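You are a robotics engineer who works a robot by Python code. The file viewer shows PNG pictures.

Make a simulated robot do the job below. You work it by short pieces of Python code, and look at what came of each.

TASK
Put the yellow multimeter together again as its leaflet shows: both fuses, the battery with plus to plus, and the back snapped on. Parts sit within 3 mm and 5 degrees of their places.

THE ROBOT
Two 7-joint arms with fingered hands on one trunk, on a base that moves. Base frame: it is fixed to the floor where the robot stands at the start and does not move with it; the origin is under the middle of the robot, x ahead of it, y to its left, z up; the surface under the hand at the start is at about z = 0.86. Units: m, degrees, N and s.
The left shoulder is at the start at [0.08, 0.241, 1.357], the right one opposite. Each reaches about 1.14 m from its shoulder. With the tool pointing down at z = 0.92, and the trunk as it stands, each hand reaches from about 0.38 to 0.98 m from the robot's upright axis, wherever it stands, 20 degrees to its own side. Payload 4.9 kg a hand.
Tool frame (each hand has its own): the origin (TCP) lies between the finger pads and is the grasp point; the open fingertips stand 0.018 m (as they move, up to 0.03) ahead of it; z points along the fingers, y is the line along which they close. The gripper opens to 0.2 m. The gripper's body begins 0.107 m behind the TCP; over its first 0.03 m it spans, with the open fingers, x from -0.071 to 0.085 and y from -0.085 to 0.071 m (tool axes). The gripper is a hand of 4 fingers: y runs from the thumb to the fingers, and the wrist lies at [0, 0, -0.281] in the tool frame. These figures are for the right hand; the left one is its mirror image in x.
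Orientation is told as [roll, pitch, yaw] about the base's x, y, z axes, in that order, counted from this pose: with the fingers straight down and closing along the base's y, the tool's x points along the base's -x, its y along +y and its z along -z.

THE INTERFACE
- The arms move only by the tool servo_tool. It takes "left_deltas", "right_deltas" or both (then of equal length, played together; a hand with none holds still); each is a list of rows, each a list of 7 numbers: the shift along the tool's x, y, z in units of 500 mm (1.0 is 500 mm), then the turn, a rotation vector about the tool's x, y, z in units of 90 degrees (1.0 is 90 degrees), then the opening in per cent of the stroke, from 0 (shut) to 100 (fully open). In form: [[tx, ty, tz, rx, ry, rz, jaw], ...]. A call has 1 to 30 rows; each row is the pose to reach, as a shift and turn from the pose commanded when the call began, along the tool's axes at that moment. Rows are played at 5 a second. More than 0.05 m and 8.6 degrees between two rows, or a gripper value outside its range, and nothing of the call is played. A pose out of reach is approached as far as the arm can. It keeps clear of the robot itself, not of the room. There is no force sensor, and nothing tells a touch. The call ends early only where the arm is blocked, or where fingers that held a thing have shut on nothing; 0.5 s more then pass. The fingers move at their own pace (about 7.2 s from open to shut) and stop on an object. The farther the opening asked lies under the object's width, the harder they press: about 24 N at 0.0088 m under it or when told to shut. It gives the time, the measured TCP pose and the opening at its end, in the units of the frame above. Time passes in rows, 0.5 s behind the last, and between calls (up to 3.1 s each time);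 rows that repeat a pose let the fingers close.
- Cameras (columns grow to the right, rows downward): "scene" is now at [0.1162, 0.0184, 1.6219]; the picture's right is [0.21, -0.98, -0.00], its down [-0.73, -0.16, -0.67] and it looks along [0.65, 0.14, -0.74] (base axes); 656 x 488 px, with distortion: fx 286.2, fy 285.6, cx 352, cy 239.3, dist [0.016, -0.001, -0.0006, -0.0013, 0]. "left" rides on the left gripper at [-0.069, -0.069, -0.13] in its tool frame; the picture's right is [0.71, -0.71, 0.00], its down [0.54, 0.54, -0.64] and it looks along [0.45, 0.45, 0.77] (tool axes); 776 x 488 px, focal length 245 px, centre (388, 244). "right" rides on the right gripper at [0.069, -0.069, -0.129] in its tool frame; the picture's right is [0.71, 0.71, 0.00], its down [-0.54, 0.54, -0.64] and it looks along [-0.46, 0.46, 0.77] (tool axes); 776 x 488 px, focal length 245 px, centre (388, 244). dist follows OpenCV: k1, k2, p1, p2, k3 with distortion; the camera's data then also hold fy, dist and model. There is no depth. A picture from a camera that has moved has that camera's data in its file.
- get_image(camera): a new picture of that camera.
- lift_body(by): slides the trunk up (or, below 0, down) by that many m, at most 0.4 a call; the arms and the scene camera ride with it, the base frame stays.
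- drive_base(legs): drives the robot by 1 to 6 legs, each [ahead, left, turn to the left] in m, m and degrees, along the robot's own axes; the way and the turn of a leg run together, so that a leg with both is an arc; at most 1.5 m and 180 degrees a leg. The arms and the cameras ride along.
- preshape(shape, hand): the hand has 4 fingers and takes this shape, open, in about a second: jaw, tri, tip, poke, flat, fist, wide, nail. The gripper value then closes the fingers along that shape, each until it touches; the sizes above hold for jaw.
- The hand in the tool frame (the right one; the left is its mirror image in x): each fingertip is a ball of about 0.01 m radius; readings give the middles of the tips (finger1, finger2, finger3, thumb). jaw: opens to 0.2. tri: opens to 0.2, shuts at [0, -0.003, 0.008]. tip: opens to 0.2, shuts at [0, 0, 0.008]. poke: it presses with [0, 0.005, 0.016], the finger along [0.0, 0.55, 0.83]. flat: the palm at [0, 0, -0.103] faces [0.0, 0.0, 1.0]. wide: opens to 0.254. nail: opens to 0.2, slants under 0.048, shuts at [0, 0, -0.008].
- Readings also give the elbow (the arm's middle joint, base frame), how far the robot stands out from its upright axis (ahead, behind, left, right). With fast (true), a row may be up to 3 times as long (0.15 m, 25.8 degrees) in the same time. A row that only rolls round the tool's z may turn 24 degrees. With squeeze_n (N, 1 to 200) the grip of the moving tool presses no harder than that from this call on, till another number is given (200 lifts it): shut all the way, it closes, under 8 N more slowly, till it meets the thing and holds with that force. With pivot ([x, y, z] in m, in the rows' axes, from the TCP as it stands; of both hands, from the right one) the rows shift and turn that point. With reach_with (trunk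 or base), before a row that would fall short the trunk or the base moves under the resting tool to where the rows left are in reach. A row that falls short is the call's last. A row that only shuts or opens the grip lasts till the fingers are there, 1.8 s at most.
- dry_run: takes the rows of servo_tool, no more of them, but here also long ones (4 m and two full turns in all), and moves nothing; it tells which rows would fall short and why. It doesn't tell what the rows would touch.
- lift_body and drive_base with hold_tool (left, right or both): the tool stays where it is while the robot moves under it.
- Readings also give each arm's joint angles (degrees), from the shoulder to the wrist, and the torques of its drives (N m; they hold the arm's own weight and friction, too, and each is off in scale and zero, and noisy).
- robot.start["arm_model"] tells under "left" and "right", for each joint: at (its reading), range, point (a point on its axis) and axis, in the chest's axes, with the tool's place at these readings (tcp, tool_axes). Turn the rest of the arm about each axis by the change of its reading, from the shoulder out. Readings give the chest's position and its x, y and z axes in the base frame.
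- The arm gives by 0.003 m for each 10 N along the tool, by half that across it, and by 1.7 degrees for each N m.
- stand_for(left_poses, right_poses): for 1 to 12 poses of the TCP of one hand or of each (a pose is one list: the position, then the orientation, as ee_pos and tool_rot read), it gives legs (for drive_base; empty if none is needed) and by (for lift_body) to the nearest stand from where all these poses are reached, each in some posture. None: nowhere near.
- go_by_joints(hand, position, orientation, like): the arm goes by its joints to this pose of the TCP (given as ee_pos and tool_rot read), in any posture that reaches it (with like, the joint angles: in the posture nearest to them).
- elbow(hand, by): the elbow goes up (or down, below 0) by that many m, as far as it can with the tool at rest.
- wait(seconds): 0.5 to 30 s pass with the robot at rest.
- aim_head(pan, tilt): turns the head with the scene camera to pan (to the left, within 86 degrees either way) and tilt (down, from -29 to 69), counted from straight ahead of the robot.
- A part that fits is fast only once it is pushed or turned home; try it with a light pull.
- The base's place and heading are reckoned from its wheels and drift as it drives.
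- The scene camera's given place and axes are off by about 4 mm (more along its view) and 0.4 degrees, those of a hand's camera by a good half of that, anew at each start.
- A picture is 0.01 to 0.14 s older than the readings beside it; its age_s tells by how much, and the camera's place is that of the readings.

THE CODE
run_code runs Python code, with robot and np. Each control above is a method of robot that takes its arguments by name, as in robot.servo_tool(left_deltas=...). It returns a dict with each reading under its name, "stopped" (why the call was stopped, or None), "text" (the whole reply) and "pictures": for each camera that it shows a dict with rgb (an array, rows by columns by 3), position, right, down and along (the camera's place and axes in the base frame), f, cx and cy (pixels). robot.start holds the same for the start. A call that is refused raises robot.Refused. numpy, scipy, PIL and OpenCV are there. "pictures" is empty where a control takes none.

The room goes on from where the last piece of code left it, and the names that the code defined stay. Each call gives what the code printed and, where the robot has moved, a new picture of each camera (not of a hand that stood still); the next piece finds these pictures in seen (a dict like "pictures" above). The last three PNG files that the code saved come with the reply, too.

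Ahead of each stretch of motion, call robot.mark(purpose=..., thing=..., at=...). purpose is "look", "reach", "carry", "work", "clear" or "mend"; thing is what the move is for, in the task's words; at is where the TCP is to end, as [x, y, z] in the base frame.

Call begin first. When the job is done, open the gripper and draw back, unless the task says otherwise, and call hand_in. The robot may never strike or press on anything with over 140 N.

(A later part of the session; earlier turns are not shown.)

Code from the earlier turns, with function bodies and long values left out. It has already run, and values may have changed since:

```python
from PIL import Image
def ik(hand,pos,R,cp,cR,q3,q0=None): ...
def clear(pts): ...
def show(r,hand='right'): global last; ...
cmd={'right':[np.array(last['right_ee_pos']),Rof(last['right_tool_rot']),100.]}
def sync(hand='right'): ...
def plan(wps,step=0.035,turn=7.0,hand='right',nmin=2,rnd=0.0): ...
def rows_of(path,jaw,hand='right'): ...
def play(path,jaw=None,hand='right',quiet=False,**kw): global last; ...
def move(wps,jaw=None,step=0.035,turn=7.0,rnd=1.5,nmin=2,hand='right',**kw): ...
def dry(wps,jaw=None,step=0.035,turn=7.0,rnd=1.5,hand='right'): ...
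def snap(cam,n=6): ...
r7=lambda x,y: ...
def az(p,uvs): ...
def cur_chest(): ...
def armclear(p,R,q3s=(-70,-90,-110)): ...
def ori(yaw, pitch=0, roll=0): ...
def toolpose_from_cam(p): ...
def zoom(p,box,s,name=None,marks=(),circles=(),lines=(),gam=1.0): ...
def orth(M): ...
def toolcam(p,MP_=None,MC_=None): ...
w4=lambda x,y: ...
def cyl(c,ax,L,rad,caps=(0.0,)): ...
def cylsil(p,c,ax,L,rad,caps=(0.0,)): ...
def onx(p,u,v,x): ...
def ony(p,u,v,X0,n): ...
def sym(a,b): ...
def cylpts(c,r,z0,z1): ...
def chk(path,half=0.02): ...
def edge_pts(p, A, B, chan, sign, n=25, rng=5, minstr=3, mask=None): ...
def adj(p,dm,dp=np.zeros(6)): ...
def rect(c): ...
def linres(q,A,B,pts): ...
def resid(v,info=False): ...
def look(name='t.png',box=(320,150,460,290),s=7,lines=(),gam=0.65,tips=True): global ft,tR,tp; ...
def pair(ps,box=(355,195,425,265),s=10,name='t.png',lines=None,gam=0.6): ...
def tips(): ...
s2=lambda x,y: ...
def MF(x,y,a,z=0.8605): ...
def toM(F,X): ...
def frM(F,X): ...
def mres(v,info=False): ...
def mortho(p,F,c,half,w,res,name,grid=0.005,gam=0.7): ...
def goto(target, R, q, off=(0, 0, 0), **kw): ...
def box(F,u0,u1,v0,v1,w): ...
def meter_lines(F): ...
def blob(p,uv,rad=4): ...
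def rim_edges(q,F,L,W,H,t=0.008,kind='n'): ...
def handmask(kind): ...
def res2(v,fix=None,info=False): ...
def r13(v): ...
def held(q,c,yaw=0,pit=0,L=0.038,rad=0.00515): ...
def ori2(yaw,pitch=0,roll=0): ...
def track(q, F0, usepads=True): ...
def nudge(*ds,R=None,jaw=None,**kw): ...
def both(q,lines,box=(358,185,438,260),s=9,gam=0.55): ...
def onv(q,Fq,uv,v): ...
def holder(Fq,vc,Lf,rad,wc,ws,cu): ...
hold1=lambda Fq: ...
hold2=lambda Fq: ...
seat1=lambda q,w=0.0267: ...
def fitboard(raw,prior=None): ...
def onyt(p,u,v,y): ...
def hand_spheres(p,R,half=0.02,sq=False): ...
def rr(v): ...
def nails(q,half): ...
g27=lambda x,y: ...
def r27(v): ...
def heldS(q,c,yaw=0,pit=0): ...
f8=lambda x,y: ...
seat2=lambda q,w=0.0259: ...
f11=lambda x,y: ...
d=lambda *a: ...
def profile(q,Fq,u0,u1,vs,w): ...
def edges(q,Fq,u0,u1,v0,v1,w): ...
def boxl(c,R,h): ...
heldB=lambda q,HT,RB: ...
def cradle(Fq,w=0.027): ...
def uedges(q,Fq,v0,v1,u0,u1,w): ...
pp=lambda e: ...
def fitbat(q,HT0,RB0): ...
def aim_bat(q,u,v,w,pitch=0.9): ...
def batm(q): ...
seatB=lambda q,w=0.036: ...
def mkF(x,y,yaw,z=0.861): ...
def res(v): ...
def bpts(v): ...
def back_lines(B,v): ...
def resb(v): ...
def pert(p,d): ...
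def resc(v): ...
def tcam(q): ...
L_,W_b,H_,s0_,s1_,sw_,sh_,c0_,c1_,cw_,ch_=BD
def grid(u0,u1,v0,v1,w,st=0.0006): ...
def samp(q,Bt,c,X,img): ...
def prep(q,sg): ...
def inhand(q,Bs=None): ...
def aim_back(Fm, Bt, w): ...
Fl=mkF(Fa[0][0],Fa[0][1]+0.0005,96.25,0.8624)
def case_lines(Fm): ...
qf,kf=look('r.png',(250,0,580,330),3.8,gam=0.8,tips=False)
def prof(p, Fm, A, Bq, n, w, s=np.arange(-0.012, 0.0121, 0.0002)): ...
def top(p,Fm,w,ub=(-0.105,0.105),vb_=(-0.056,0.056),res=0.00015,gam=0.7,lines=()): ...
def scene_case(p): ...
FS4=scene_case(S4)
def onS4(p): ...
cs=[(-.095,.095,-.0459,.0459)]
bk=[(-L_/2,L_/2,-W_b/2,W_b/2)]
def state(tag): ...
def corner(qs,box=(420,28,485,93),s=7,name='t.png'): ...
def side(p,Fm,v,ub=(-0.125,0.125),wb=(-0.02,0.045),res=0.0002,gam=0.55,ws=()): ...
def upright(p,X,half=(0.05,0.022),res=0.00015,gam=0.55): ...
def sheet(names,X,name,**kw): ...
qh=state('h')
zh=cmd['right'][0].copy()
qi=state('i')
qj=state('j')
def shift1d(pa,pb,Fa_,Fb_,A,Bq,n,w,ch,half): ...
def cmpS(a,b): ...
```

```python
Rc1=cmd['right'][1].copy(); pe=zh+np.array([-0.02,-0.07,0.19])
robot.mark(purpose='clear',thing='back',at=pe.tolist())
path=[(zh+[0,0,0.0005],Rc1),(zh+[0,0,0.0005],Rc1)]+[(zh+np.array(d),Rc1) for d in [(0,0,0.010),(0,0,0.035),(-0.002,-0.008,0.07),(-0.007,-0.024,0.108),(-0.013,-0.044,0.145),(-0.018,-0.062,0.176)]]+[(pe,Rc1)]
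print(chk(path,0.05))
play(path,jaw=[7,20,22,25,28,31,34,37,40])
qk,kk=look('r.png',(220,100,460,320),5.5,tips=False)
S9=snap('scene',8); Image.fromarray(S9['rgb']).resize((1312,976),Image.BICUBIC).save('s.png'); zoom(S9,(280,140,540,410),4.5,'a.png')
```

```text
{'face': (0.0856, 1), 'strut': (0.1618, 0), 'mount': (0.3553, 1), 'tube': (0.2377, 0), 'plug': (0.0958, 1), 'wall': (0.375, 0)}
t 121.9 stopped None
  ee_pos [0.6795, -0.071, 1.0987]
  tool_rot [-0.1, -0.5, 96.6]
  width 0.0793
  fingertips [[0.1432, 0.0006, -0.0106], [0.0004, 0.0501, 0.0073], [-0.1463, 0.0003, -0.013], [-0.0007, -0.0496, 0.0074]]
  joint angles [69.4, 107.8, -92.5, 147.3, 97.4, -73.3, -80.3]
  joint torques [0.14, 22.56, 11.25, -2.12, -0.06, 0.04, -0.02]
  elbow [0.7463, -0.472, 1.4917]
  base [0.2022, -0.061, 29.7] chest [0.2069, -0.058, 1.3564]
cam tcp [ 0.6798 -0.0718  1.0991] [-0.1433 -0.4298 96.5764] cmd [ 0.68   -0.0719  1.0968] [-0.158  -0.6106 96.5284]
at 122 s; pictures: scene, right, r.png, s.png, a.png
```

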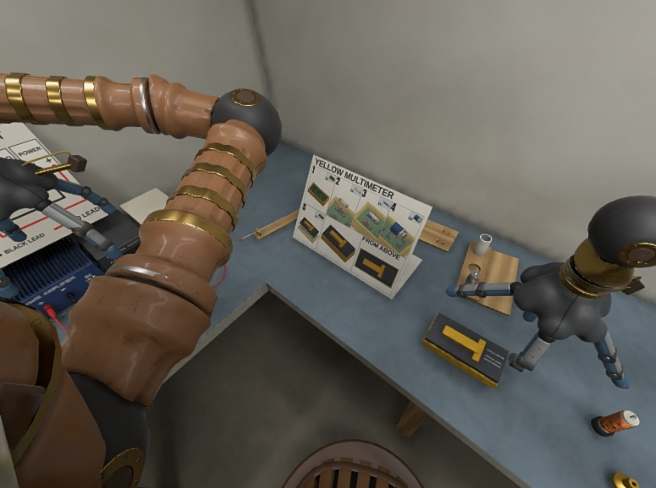

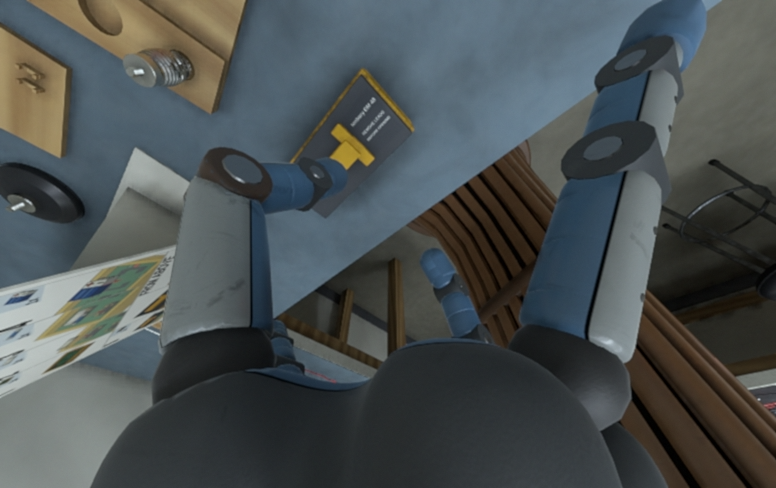

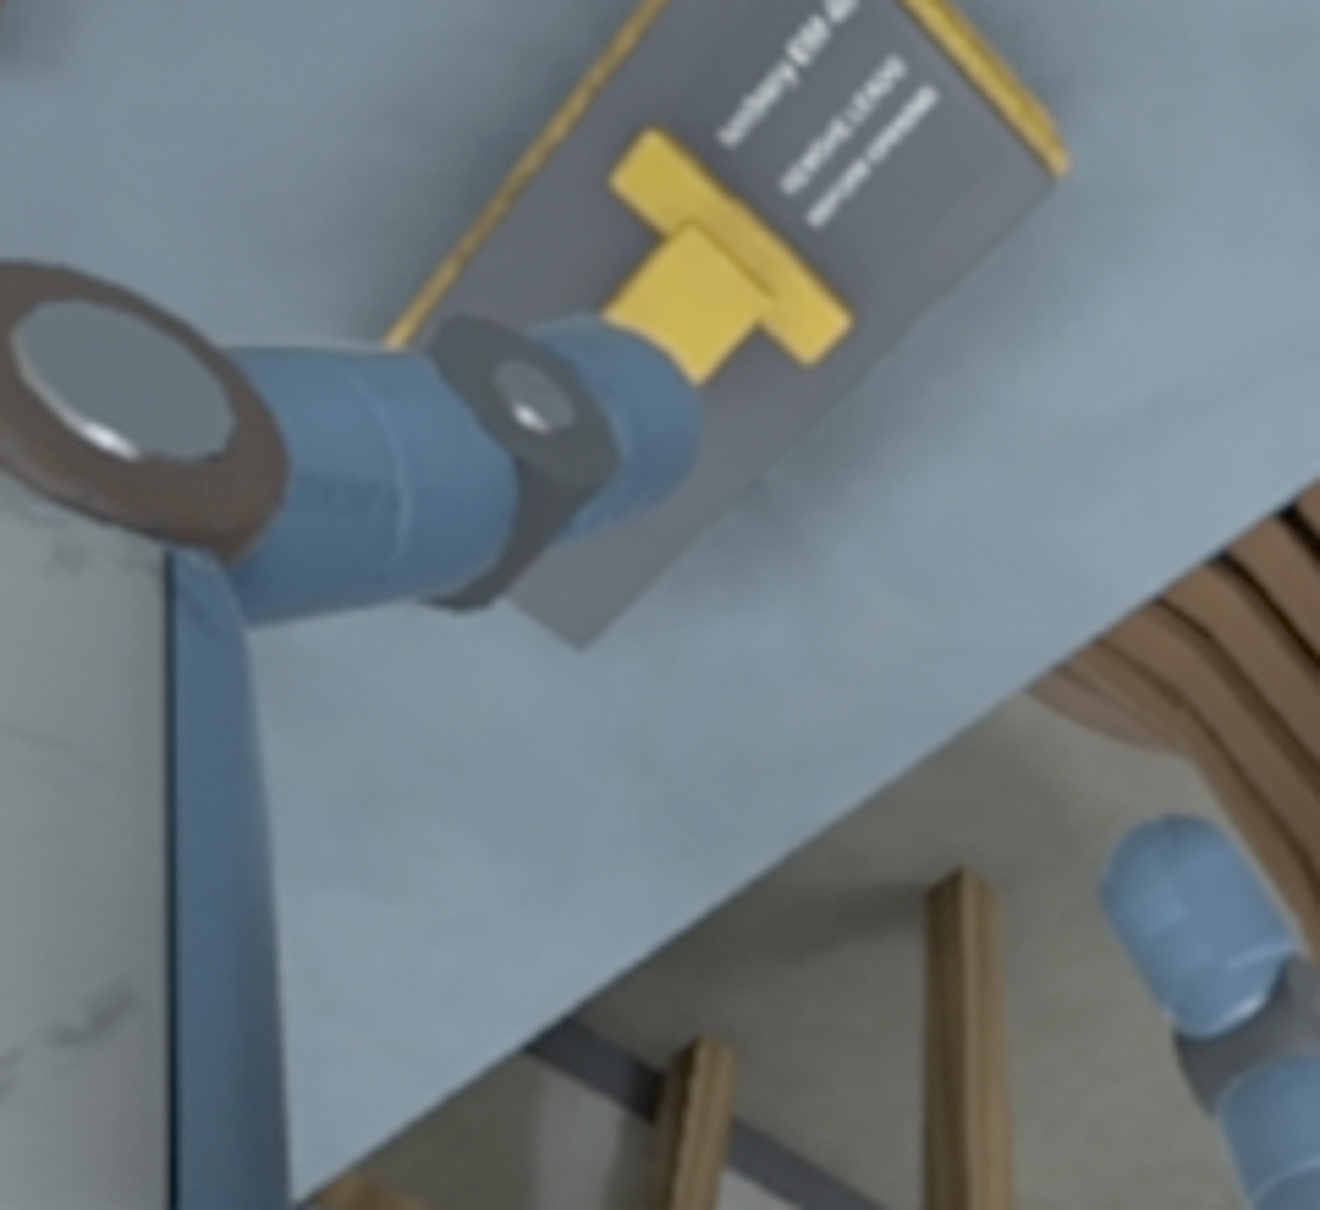

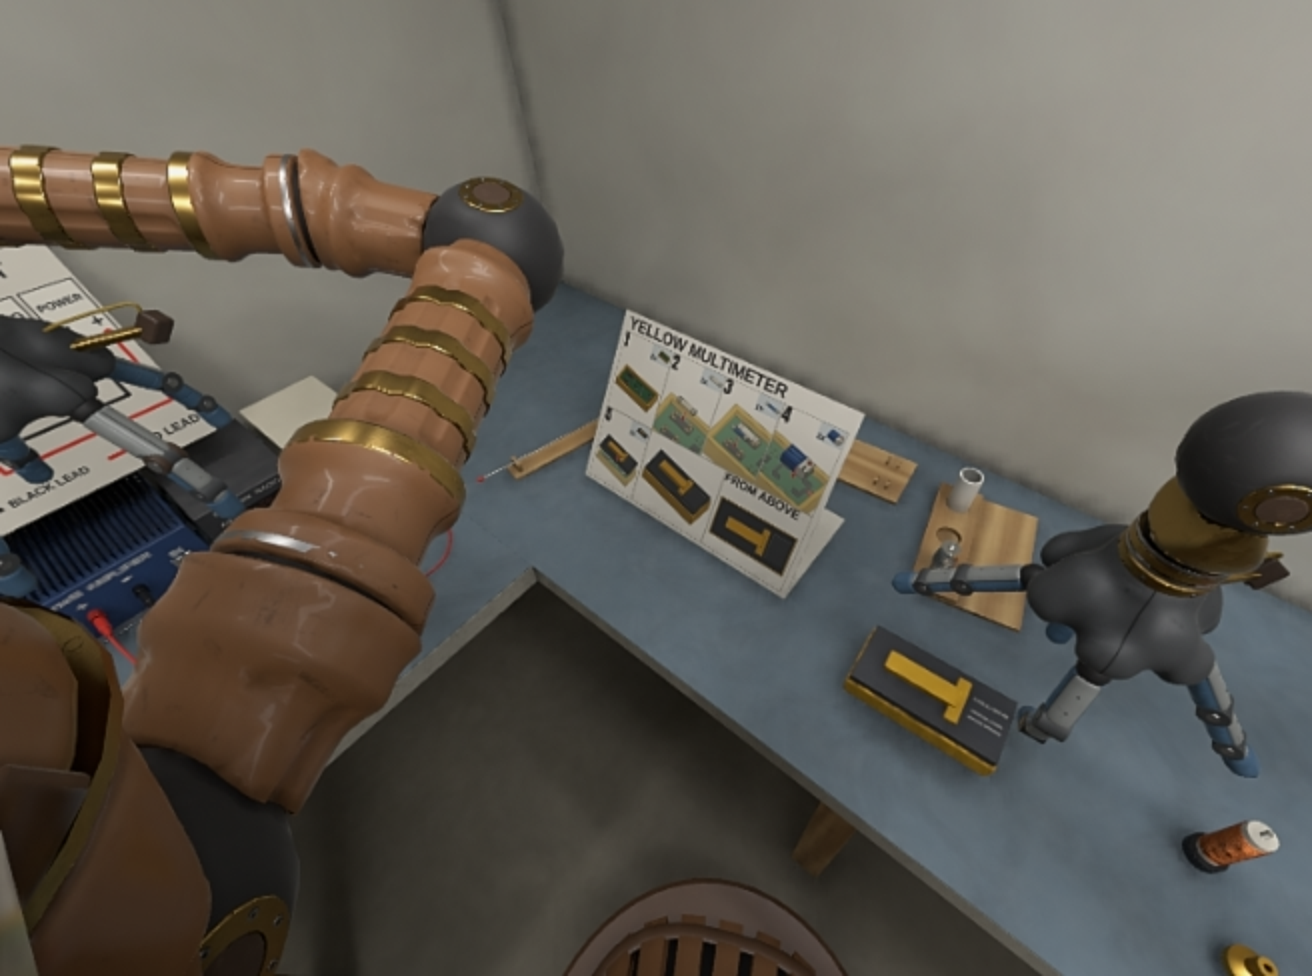

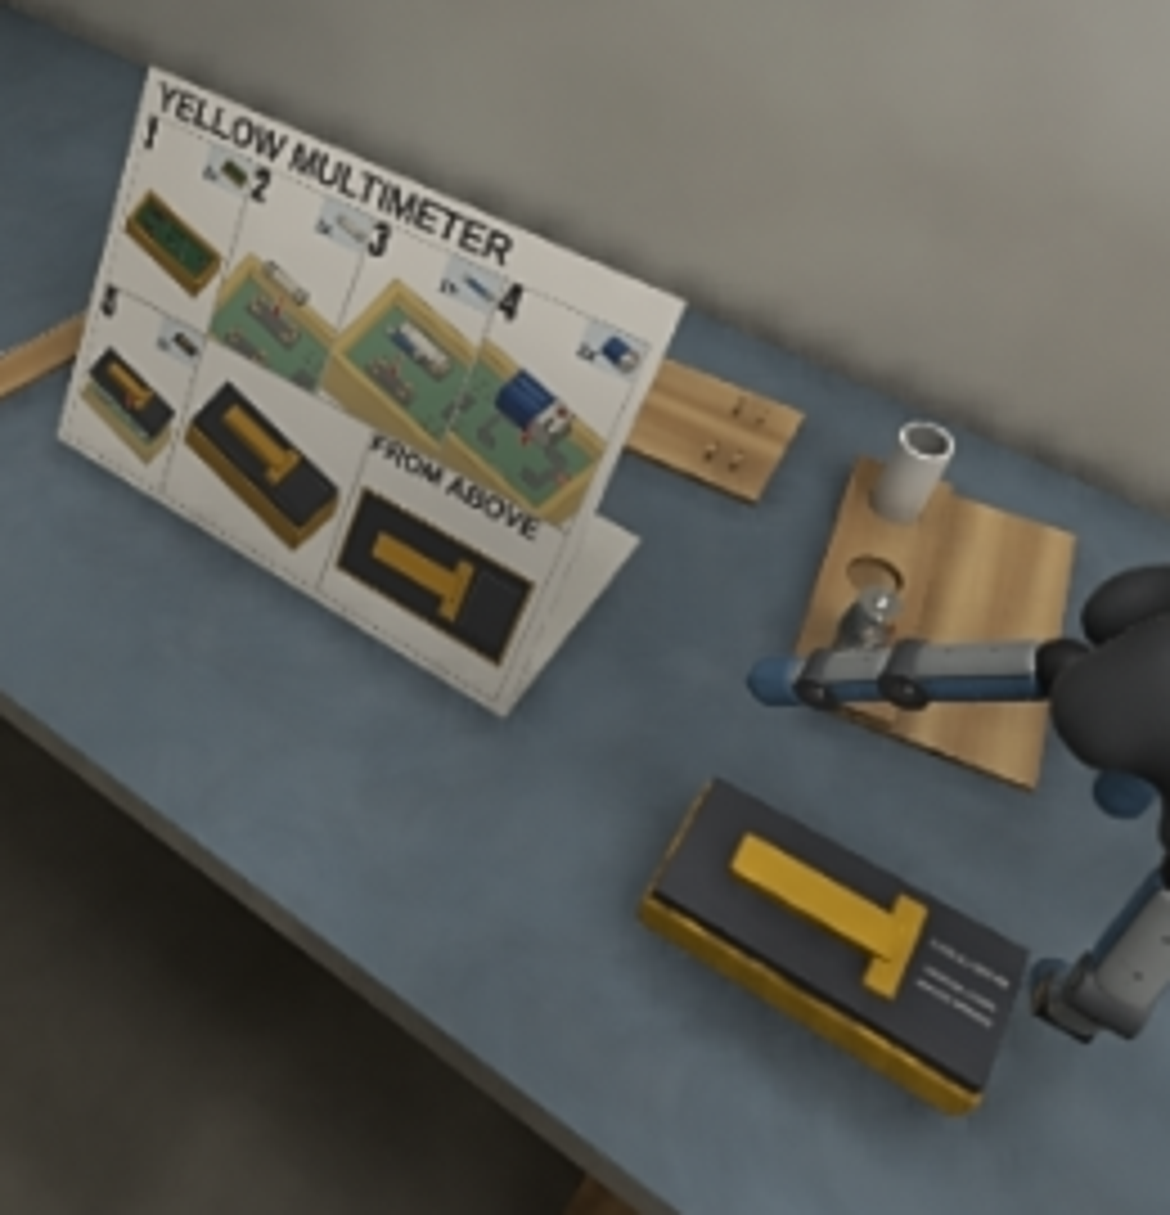

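```python
S9w=onS4(S9); cmpS(qi['S'],S9w)
Image.fromarray(np.vstack([top(S9w,FS4,0.03,lines=cs,res=.0002),top(S9w,FS4,0.0305+H_,lines=bk,res=.0002)])).save('a.png')
```

```text
ecc 0.9656 [-0.7   0.47]
left case bottom -0.55 case top -0.7 back bottom -0.75 back top -0.6
midleft case bottom -0.4 case top 0.35 back bottom -0.5 back top -0.25
right case bottom -0.35 case top -0.65 back bottom -0.7 back top -0.4
stem far -0.5
at 122 s; pictures: a.png
```

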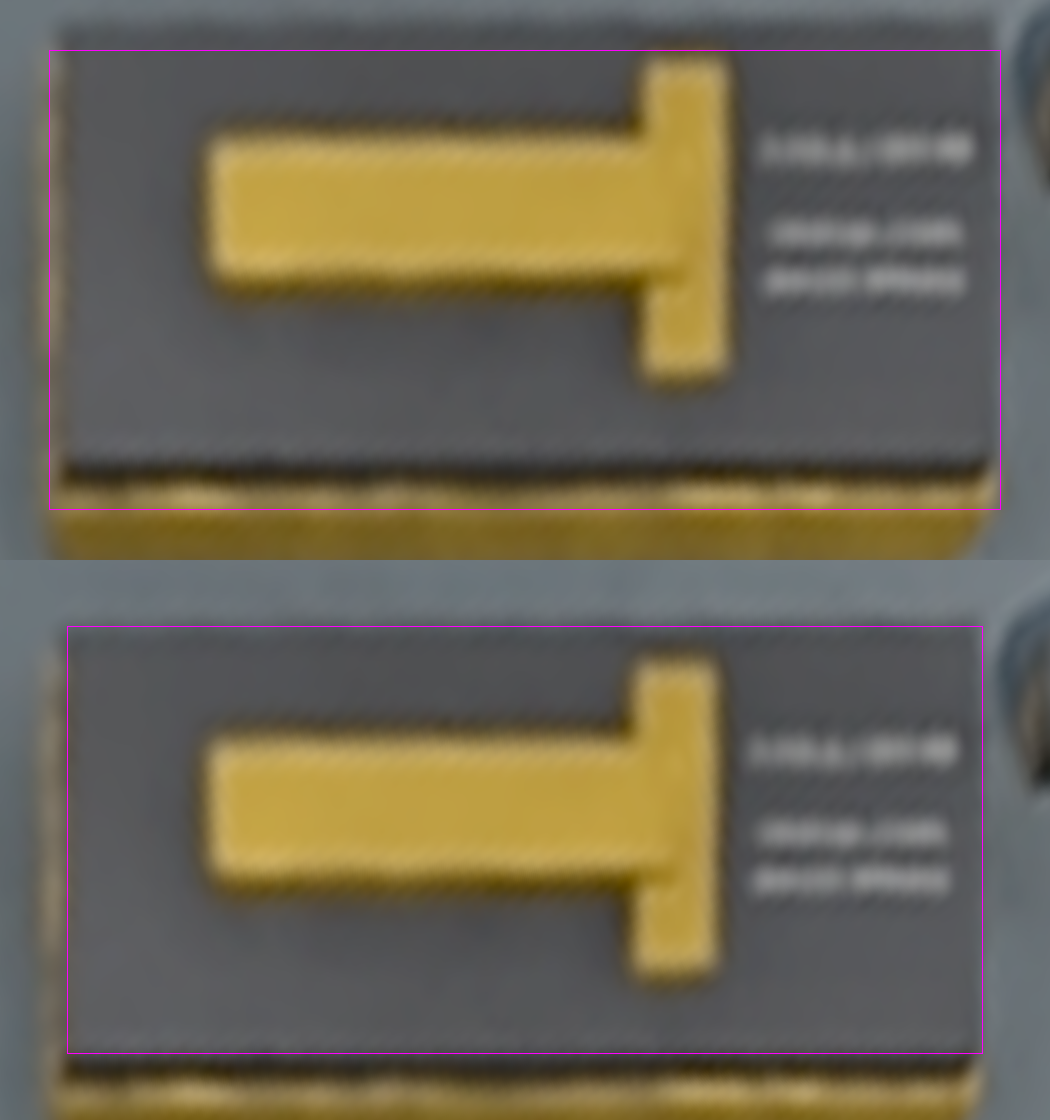

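Request:
hand_in()

```text
Handed in.
```

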